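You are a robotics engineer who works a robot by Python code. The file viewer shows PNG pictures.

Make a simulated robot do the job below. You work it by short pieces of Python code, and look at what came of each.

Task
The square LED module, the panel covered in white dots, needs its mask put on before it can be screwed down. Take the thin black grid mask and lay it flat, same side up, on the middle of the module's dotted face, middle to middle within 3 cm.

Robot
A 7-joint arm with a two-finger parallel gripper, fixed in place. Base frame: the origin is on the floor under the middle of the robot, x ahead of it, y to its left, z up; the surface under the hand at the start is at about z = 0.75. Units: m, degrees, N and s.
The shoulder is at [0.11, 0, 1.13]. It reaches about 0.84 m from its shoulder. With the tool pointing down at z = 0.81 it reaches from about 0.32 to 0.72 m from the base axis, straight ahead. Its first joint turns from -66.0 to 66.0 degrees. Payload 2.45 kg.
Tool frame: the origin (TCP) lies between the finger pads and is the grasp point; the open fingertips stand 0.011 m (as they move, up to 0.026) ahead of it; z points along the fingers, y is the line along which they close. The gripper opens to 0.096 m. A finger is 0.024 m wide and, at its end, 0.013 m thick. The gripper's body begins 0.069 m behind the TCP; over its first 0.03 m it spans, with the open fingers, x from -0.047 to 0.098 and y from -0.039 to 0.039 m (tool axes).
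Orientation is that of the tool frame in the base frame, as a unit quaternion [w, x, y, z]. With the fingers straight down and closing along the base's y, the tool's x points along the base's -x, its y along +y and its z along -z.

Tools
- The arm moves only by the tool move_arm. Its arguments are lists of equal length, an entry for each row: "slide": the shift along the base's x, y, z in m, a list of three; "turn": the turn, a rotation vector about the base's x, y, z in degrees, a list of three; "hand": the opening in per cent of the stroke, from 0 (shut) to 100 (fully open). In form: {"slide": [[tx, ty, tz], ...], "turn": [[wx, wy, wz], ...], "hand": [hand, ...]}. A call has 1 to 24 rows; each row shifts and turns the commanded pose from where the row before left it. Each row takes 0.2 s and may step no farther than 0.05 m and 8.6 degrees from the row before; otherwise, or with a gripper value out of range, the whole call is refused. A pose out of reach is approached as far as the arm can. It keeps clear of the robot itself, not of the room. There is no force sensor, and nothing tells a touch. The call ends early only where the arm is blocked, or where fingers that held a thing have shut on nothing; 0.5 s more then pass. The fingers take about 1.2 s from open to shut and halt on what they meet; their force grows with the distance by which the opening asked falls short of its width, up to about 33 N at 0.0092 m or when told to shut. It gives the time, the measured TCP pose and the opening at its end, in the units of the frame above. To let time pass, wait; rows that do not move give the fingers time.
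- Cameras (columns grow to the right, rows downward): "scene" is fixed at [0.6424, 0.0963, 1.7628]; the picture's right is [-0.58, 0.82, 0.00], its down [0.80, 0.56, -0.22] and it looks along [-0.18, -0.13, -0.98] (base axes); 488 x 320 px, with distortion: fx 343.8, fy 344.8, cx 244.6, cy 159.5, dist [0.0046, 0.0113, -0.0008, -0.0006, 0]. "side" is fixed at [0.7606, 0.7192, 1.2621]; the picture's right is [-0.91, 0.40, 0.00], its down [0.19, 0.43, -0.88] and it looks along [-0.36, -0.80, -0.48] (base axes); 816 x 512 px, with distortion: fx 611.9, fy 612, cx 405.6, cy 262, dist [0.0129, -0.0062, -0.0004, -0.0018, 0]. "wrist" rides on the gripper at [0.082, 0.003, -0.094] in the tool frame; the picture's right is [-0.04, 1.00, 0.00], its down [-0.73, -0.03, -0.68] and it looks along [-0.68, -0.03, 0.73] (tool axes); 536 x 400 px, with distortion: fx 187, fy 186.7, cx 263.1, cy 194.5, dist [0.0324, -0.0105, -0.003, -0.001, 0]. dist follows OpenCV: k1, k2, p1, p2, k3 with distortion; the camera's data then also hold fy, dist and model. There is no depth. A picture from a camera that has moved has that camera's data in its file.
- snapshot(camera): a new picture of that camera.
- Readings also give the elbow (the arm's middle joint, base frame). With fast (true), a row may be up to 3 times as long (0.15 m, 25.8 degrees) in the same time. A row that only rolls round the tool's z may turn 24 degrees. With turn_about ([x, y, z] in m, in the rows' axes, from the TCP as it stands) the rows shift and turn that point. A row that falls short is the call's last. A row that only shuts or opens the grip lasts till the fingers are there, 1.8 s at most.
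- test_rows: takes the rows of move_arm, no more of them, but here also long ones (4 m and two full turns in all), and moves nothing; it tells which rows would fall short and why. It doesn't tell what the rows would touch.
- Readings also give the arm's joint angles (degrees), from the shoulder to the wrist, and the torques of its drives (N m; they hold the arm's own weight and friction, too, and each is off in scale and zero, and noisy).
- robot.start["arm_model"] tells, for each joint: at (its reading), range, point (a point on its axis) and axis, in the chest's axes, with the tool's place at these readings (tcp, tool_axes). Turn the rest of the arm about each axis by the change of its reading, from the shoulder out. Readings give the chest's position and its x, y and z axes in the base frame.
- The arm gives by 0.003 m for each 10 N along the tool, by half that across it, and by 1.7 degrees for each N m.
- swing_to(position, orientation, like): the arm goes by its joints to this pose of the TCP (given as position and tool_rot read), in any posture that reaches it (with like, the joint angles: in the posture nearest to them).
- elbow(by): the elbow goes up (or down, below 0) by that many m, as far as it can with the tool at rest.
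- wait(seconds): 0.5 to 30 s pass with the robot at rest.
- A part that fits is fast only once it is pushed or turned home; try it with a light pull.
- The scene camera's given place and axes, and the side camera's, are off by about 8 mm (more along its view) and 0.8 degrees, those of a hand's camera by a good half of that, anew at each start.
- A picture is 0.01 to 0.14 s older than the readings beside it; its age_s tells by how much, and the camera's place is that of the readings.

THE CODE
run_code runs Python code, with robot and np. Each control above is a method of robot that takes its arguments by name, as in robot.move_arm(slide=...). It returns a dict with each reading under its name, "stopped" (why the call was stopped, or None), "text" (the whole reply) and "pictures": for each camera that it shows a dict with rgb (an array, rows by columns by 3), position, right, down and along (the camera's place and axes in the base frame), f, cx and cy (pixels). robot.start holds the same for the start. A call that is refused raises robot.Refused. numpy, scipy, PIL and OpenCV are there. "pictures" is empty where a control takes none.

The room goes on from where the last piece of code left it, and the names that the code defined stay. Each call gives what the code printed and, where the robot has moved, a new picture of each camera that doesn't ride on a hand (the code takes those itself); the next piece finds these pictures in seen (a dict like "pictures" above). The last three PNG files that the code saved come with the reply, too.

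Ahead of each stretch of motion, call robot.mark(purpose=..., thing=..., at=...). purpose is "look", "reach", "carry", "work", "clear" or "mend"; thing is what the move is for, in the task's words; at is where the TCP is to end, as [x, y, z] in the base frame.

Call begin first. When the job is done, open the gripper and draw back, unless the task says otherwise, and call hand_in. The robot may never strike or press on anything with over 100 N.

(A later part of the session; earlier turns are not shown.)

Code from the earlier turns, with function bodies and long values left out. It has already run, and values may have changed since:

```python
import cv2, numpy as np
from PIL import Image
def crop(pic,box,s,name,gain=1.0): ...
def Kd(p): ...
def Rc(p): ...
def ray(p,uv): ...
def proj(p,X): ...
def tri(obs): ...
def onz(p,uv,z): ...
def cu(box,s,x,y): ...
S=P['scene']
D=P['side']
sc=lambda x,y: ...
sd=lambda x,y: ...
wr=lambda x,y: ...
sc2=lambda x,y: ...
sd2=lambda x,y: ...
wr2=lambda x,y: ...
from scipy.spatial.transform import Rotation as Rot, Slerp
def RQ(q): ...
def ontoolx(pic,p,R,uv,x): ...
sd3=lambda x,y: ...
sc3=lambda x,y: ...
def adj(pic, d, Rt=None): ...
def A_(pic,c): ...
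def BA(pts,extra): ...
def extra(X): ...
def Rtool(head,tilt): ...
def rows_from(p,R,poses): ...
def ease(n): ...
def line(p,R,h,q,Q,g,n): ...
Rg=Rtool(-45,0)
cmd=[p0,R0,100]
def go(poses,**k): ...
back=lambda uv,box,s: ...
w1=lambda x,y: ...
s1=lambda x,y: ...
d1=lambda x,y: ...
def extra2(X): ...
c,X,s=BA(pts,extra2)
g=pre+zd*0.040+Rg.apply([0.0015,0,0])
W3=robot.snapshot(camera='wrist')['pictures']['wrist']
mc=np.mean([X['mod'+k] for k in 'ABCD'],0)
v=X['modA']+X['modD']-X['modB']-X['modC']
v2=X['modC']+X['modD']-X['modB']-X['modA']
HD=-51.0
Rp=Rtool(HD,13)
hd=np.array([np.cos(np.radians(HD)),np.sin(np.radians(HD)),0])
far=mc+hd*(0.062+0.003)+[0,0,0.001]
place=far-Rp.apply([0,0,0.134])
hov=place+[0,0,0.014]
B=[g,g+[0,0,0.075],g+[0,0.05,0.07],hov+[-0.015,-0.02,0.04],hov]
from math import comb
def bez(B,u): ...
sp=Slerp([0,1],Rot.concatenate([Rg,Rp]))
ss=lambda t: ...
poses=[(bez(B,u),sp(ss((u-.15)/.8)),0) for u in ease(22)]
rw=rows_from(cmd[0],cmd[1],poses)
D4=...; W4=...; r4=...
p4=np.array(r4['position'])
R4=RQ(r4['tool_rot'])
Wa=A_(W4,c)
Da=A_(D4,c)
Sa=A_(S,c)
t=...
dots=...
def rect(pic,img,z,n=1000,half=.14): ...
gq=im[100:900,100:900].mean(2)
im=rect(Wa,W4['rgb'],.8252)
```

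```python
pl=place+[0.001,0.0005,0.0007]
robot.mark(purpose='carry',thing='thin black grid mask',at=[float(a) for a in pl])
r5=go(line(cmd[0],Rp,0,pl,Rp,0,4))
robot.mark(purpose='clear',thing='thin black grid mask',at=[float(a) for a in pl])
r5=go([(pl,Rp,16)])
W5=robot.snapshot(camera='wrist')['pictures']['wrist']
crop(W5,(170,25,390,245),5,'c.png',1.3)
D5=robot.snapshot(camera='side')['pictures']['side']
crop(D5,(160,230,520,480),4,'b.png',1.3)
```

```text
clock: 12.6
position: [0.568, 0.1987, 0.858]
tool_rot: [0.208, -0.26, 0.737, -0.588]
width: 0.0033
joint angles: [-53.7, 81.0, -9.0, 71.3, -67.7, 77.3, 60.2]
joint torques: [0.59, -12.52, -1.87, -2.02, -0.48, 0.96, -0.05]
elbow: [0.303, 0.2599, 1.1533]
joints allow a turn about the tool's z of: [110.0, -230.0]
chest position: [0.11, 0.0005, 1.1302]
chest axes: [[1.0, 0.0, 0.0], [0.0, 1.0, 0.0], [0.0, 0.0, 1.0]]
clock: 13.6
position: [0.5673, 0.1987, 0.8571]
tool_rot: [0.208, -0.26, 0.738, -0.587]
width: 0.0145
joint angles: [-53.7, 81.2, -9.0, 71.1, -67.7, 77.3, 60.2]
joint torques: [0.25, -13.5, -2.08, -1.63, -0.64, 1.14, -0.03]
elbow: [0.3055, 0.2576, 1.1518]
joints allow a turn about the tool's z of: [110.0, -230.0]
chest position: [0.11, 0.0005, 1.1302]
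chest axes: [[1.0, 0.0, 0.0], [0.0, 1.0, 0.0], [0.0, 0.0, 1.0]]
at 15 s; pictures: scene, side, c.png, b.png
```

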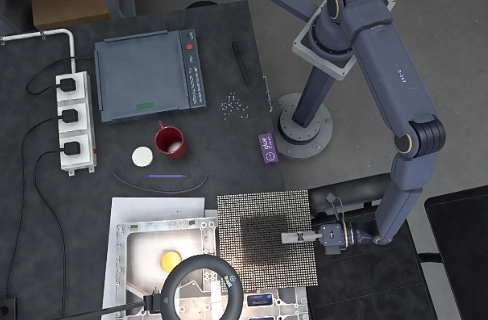

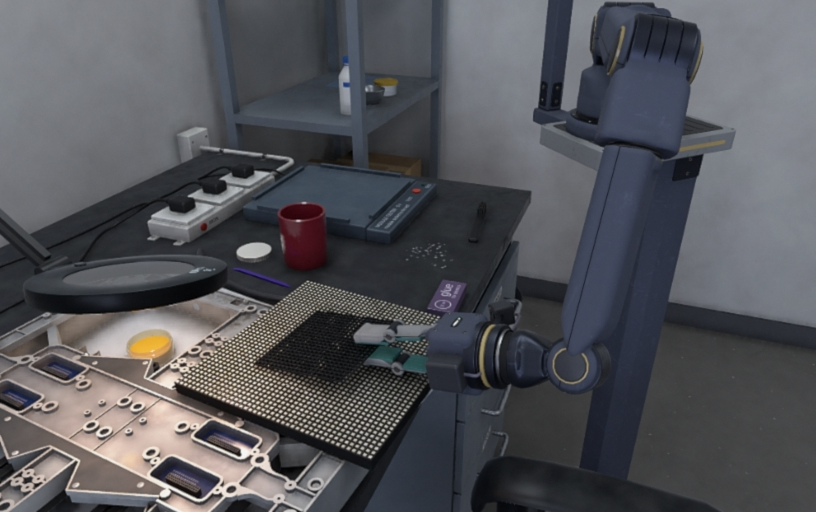

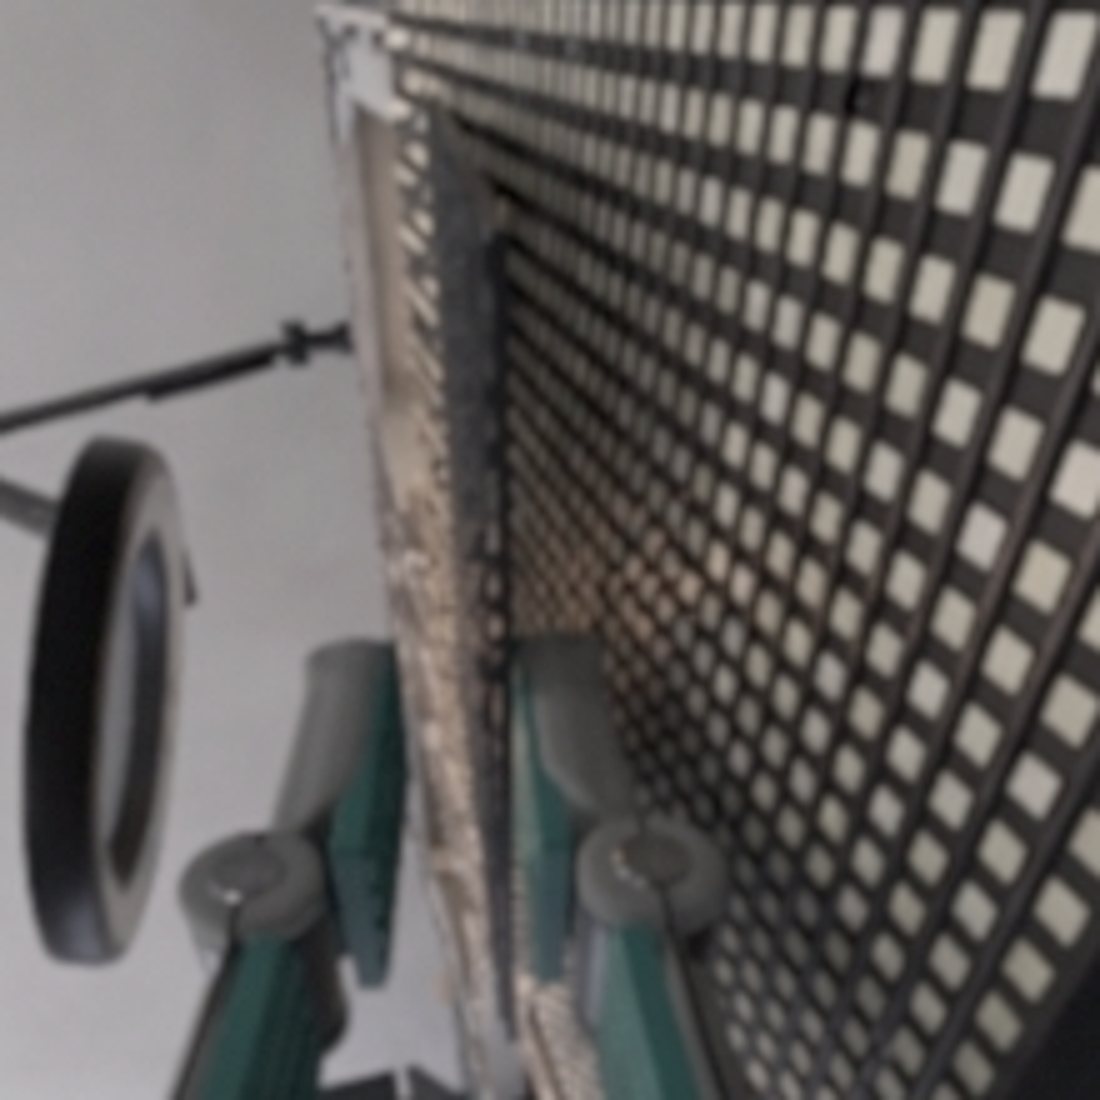

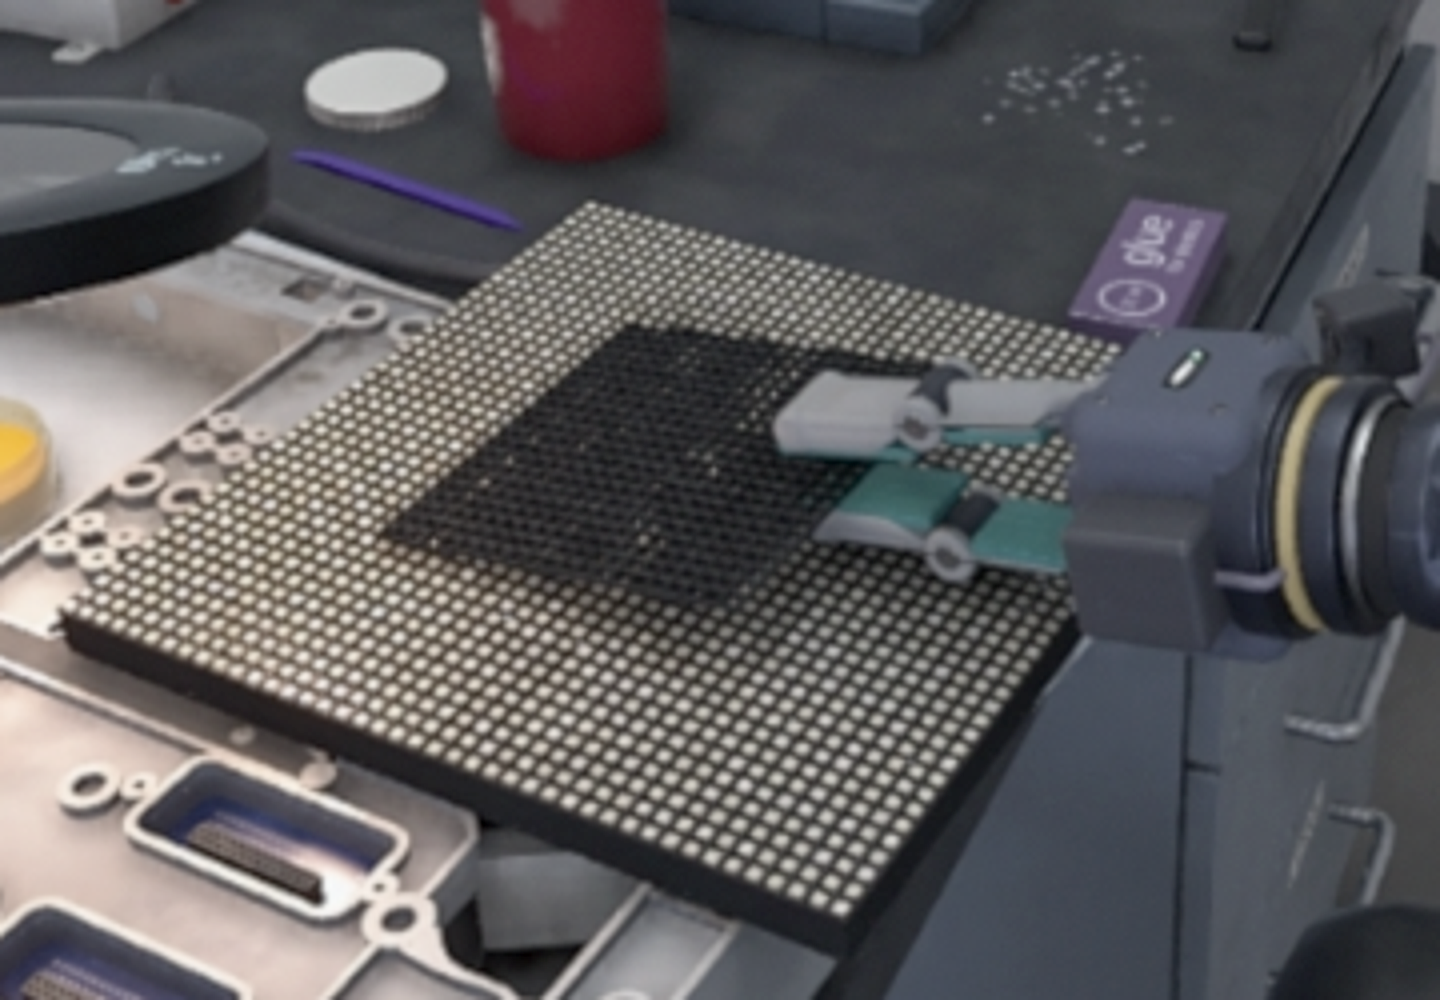

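```python
tipT=np.array([0,.0073,.025]);tip0=pl+Rp.apply(tipT)
low0=tip0[2]-.0135*np.cos(np.radians(13))
poses=[];N=14
for i in range(1,N+1):
    t=i/N; a=ss(t/0.65); ph=13+27*a; b=0.003*a+0.027*ss((t-.35)/.65)
    Q=Rtool(HD,ph); tip=tip0-hd*b; tip[2]=low0+(0.830-low0)*a+.0135*np.cos(np.radians(ph))
    poses.append((tip-Q.apply(tipT),Q,16))
t=robot.test_rows(**rows_from(cmd[0],cmd[1],poses))['text'];print(t,poses[-1][0])
if 'every row is in reach' in t:
    robot.mark(purpose='clear',thing='thin black grid mask',at=[float(a) for a in poses[-1][0]])
    r6=go(poses)
    W6=robot.snapshot(camera='wrist')['pictures']['wrist']
    crop(W6,(130,15,390,245),4,'c.png',1.3)
    D6=robot.snapshot(camera='side')['pictures']['side']
    crop(D6,(160,230,520,480),4,'b.png',1.3)
    Image.fromarray(rect(Da,D6['rgb'],.8262)).save('a.png')
```

```text
every row is in reach [0.5552 0.2156 0.862 ]
clock: 17.5
position: [0.5539, 0.2155, 0.8631]
tool_rot: [0.138, -0.302, 0.855, -0.399]
width: 0.0145
joint angles: [-45.1, 65.3, 0.7, 82.8, -61.9, 60.7, 52.7]
joint torques: [0.17, -12.51, -0.79, -2.53, -0.48, 0.9, -0.06]
elbow: [0.323, 0.216, 1.2381]
joints allow a turn about the tool's z of: [130.0, -230.0]
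chest position: [0.11, 0.0005, 1.1302]
chest axes: [[1.0, 0.0, 0.0], [0.0, 1.0, 0.0], [0.0, 0.0, 1.0]]
at 18 s; pictures: scene, side, c.png, b.png, a.png
```

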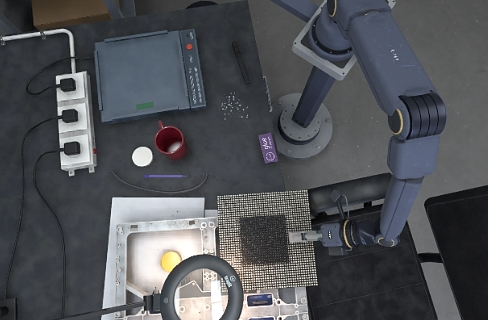

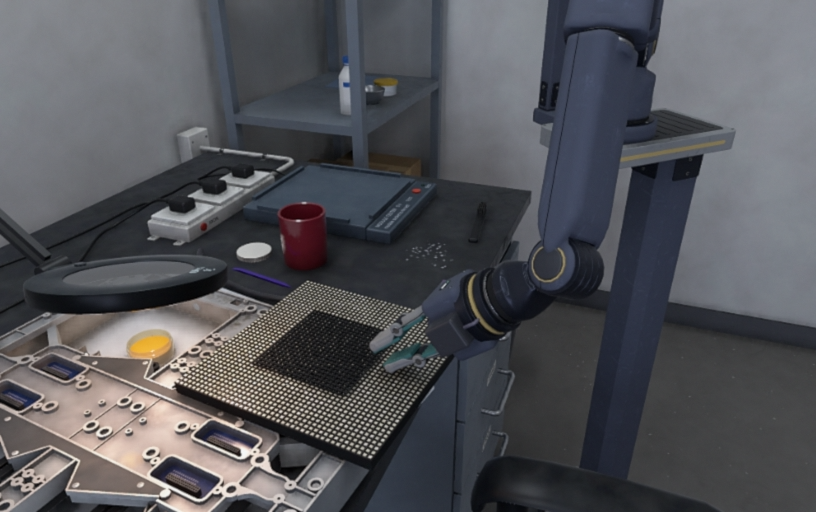

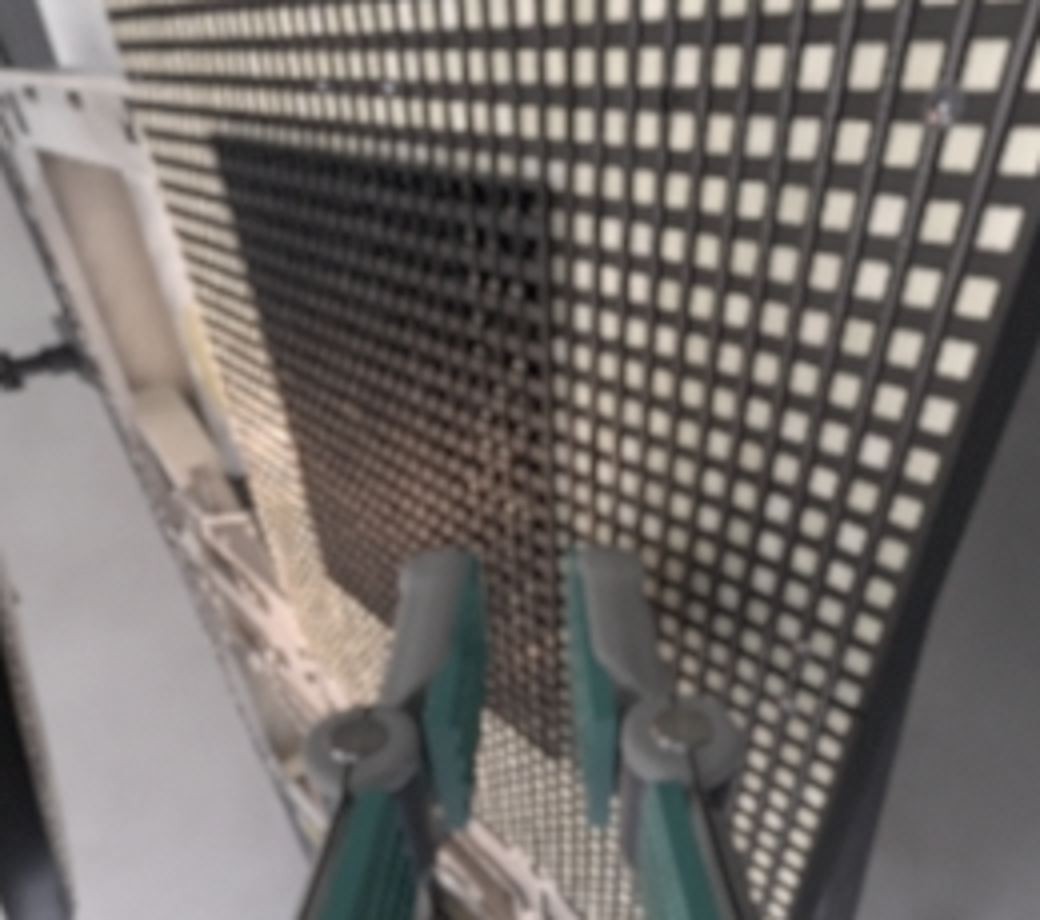

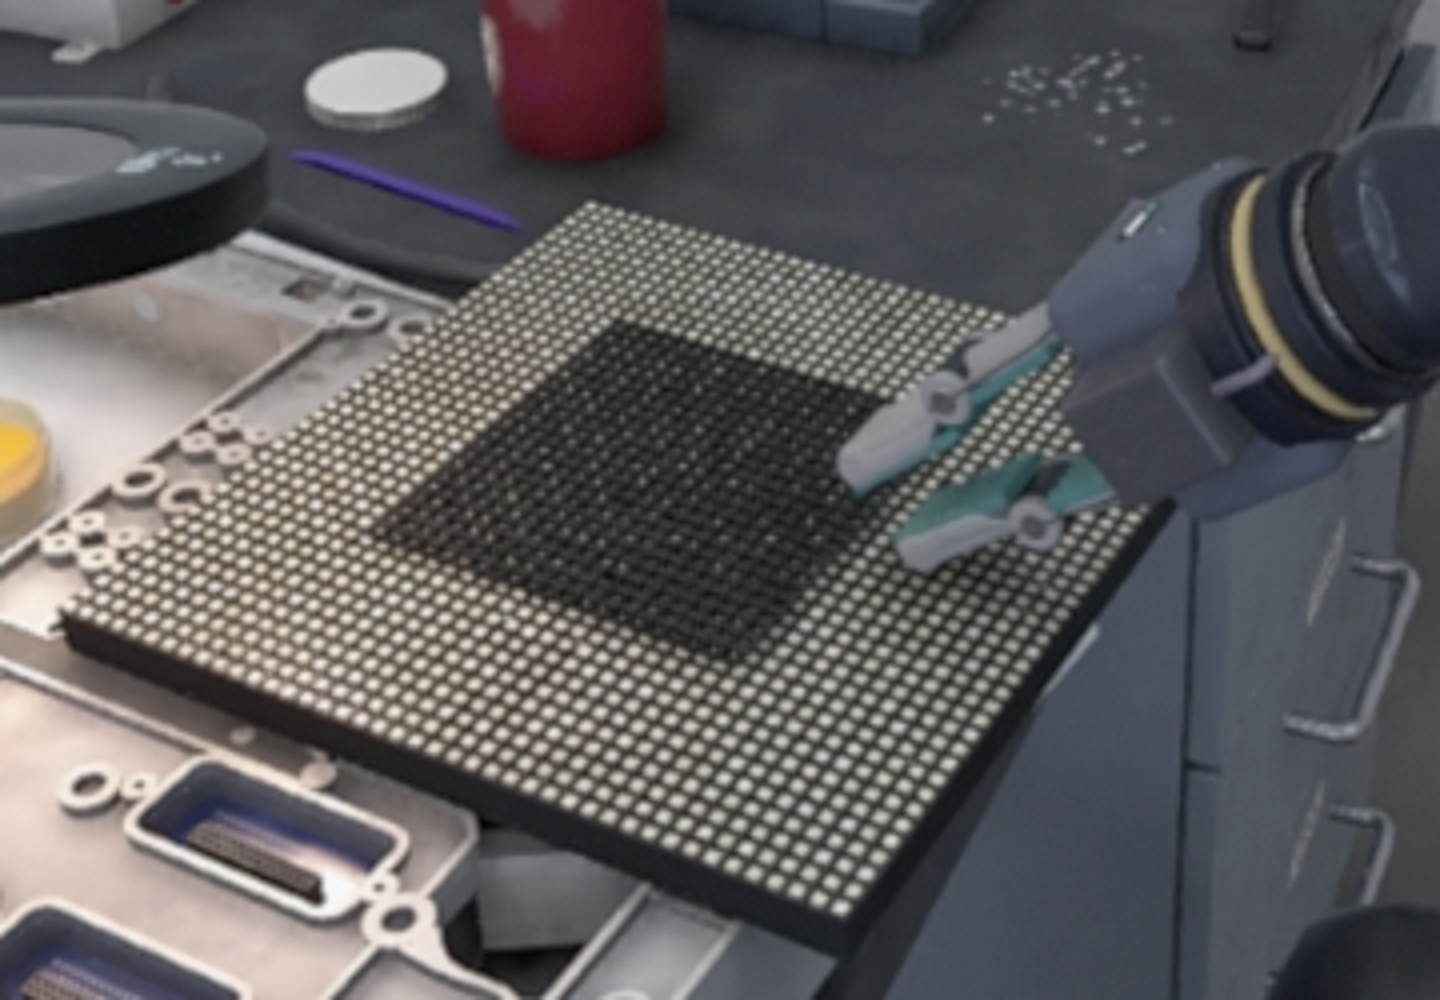

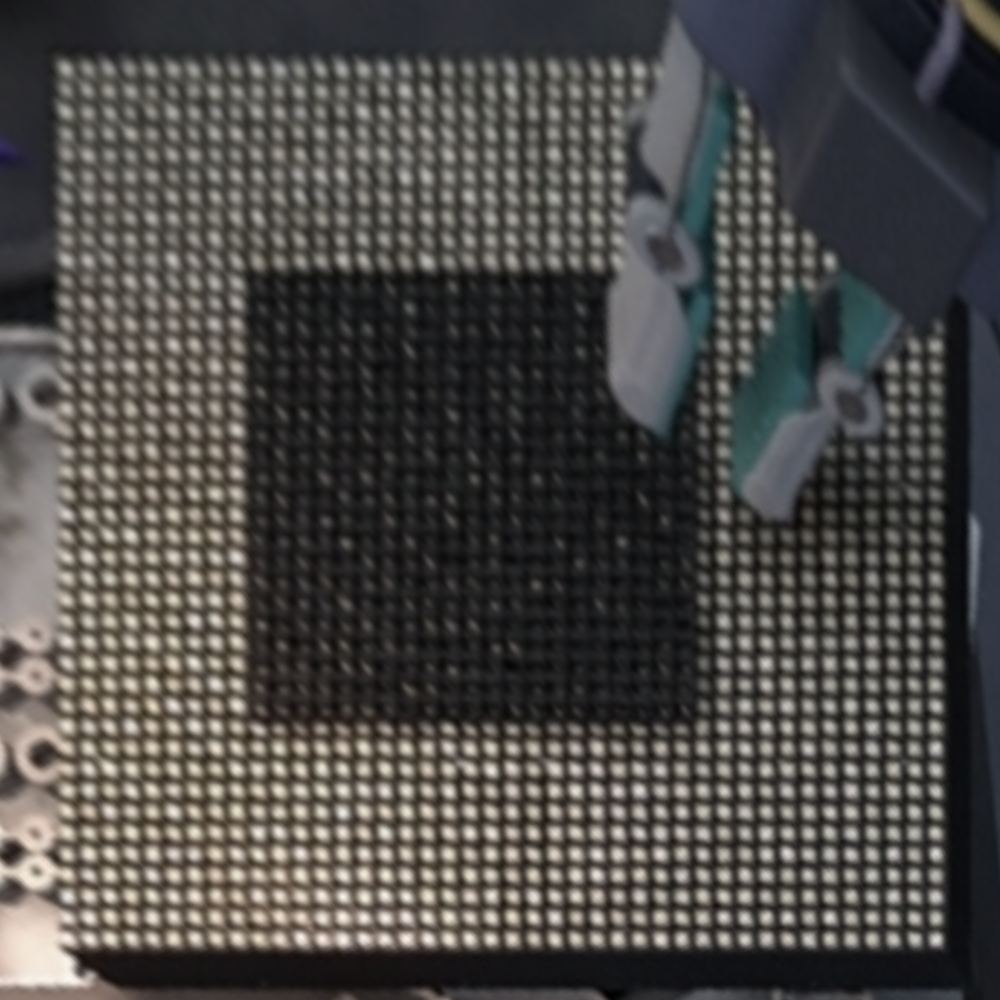

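```python
q0,Q0,_=cmd; q1=q0-hd*0.05+[0,0,0.12]
poses=[(q0+(q1-q0)*u,Q0,16+84*ss((u-.25)/.65)) for u in ease(9)]
t=robot.test_rows(**rows_from(q0,Q0,poses))['text'];print(t)
if 'every row is in reach' in t:
    robot.mark(purpose='clear',thing='thin black grid mask',at=[float(a) for a in q1])
    r7=go(poses)
    D7=robot.snapshot(camera='side')['pictures']['side'];S7=robot.snapshot(camera='scene')['pictures']['scene']
    Image.fromarray(np.hstack([rect(Da,D7['rgb'],.8262,700),rect(Sa,S7['rgb'],.8262,700)])).save('a.png')
    Image.fromarray((np.abs(D7['rgb'].astype(int)-D['rgb'])*3).clip(0,255).astype(np.uint8)).save('b.png')
```

```text
every row is in reach
clock: 19.7
position: [0.5212, 0.2551, 0.9819]
tool_rot: [0.141, -0.305, 0.854, -0.397]
width: 0.0954
joint angles: [-47.8, 49.9, 5.2, 86.4, -56.4, 71.4, 45.2]
joint torques: [-0.15, -12.93, -0.38, -2.7, -0.64, 0.83, -0.01]
elbow: [0.286, 0.1991, 1.3174]
joints allow a turn about the tool's z of: [130.0, -220.0]
chest position: [0.11, 0.0005, 1.1302]
chest axes: [[1.0, 0.0, 0.0], [0.0, 1.0, 0.0], [0.0, 0.0, 1.0]]
at 20 s; pictures: scene, side, a.png, b.png
```

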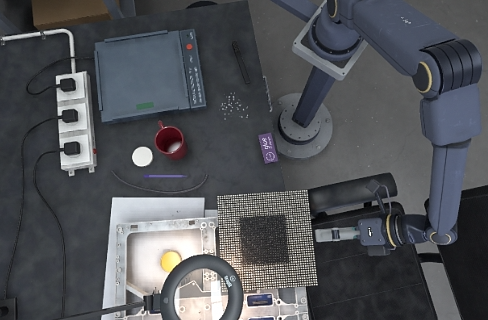

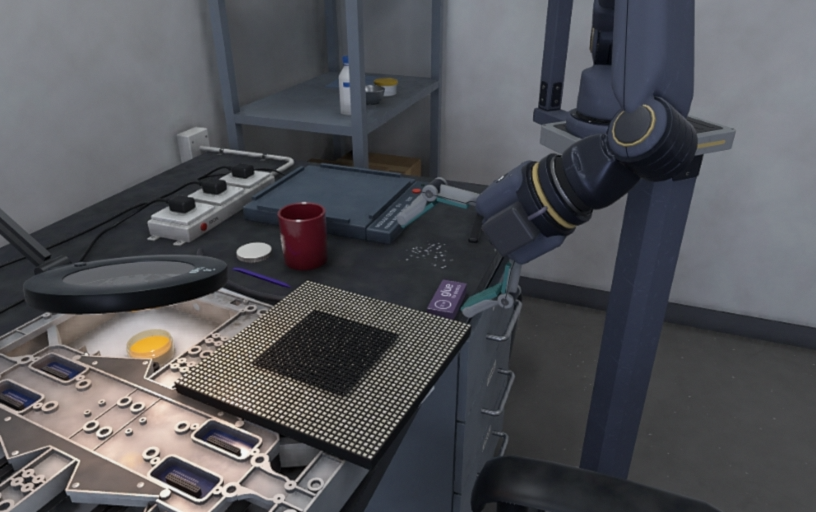

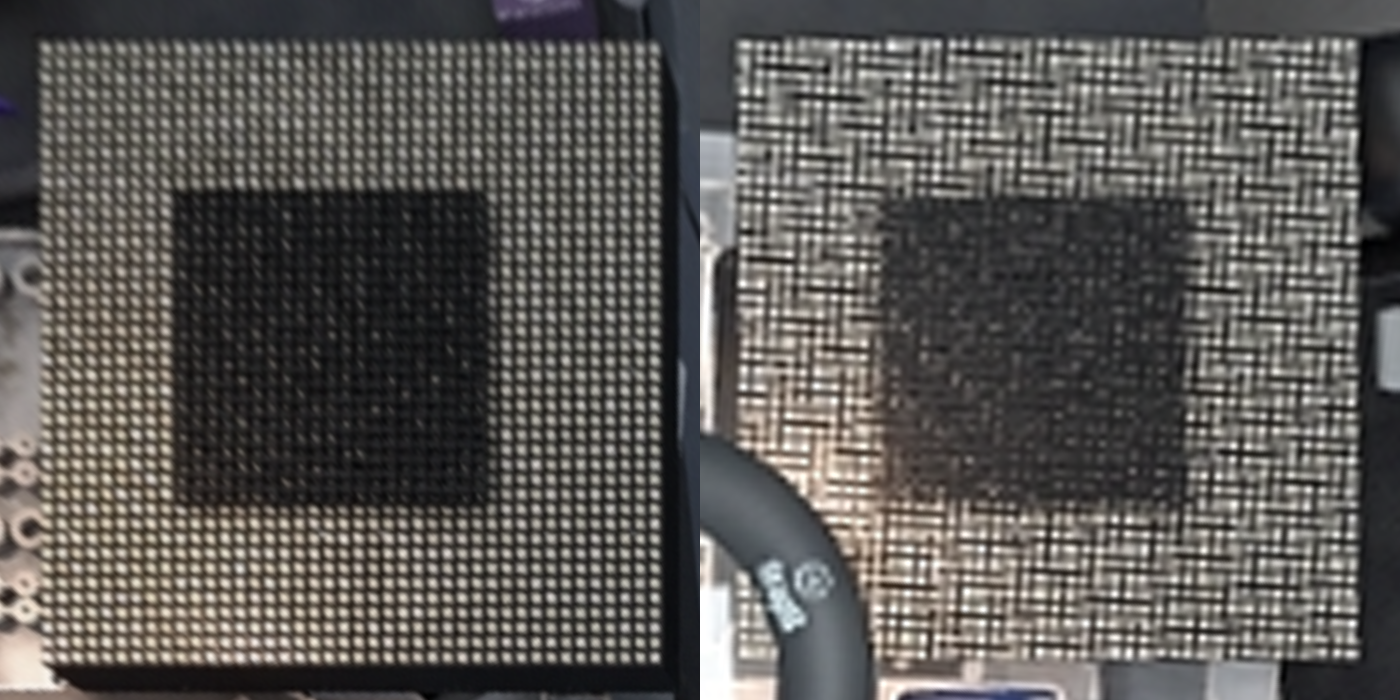

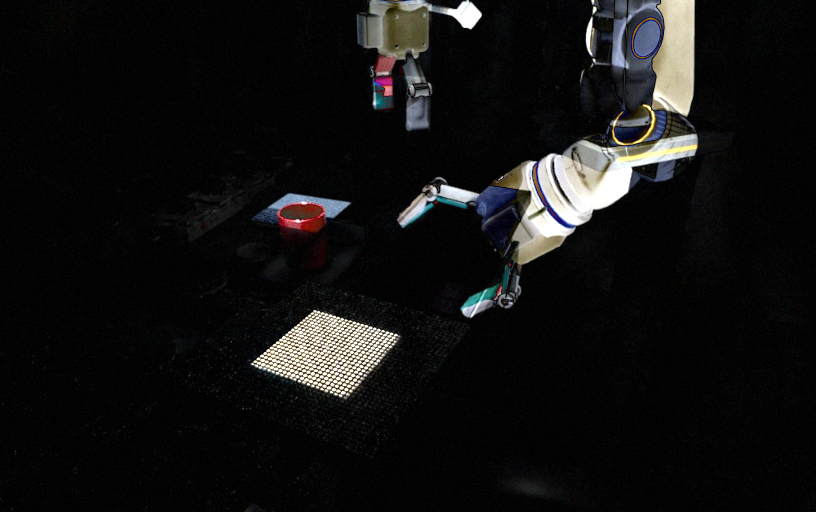

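Request:
hand_in()

```text
Handed in.
```

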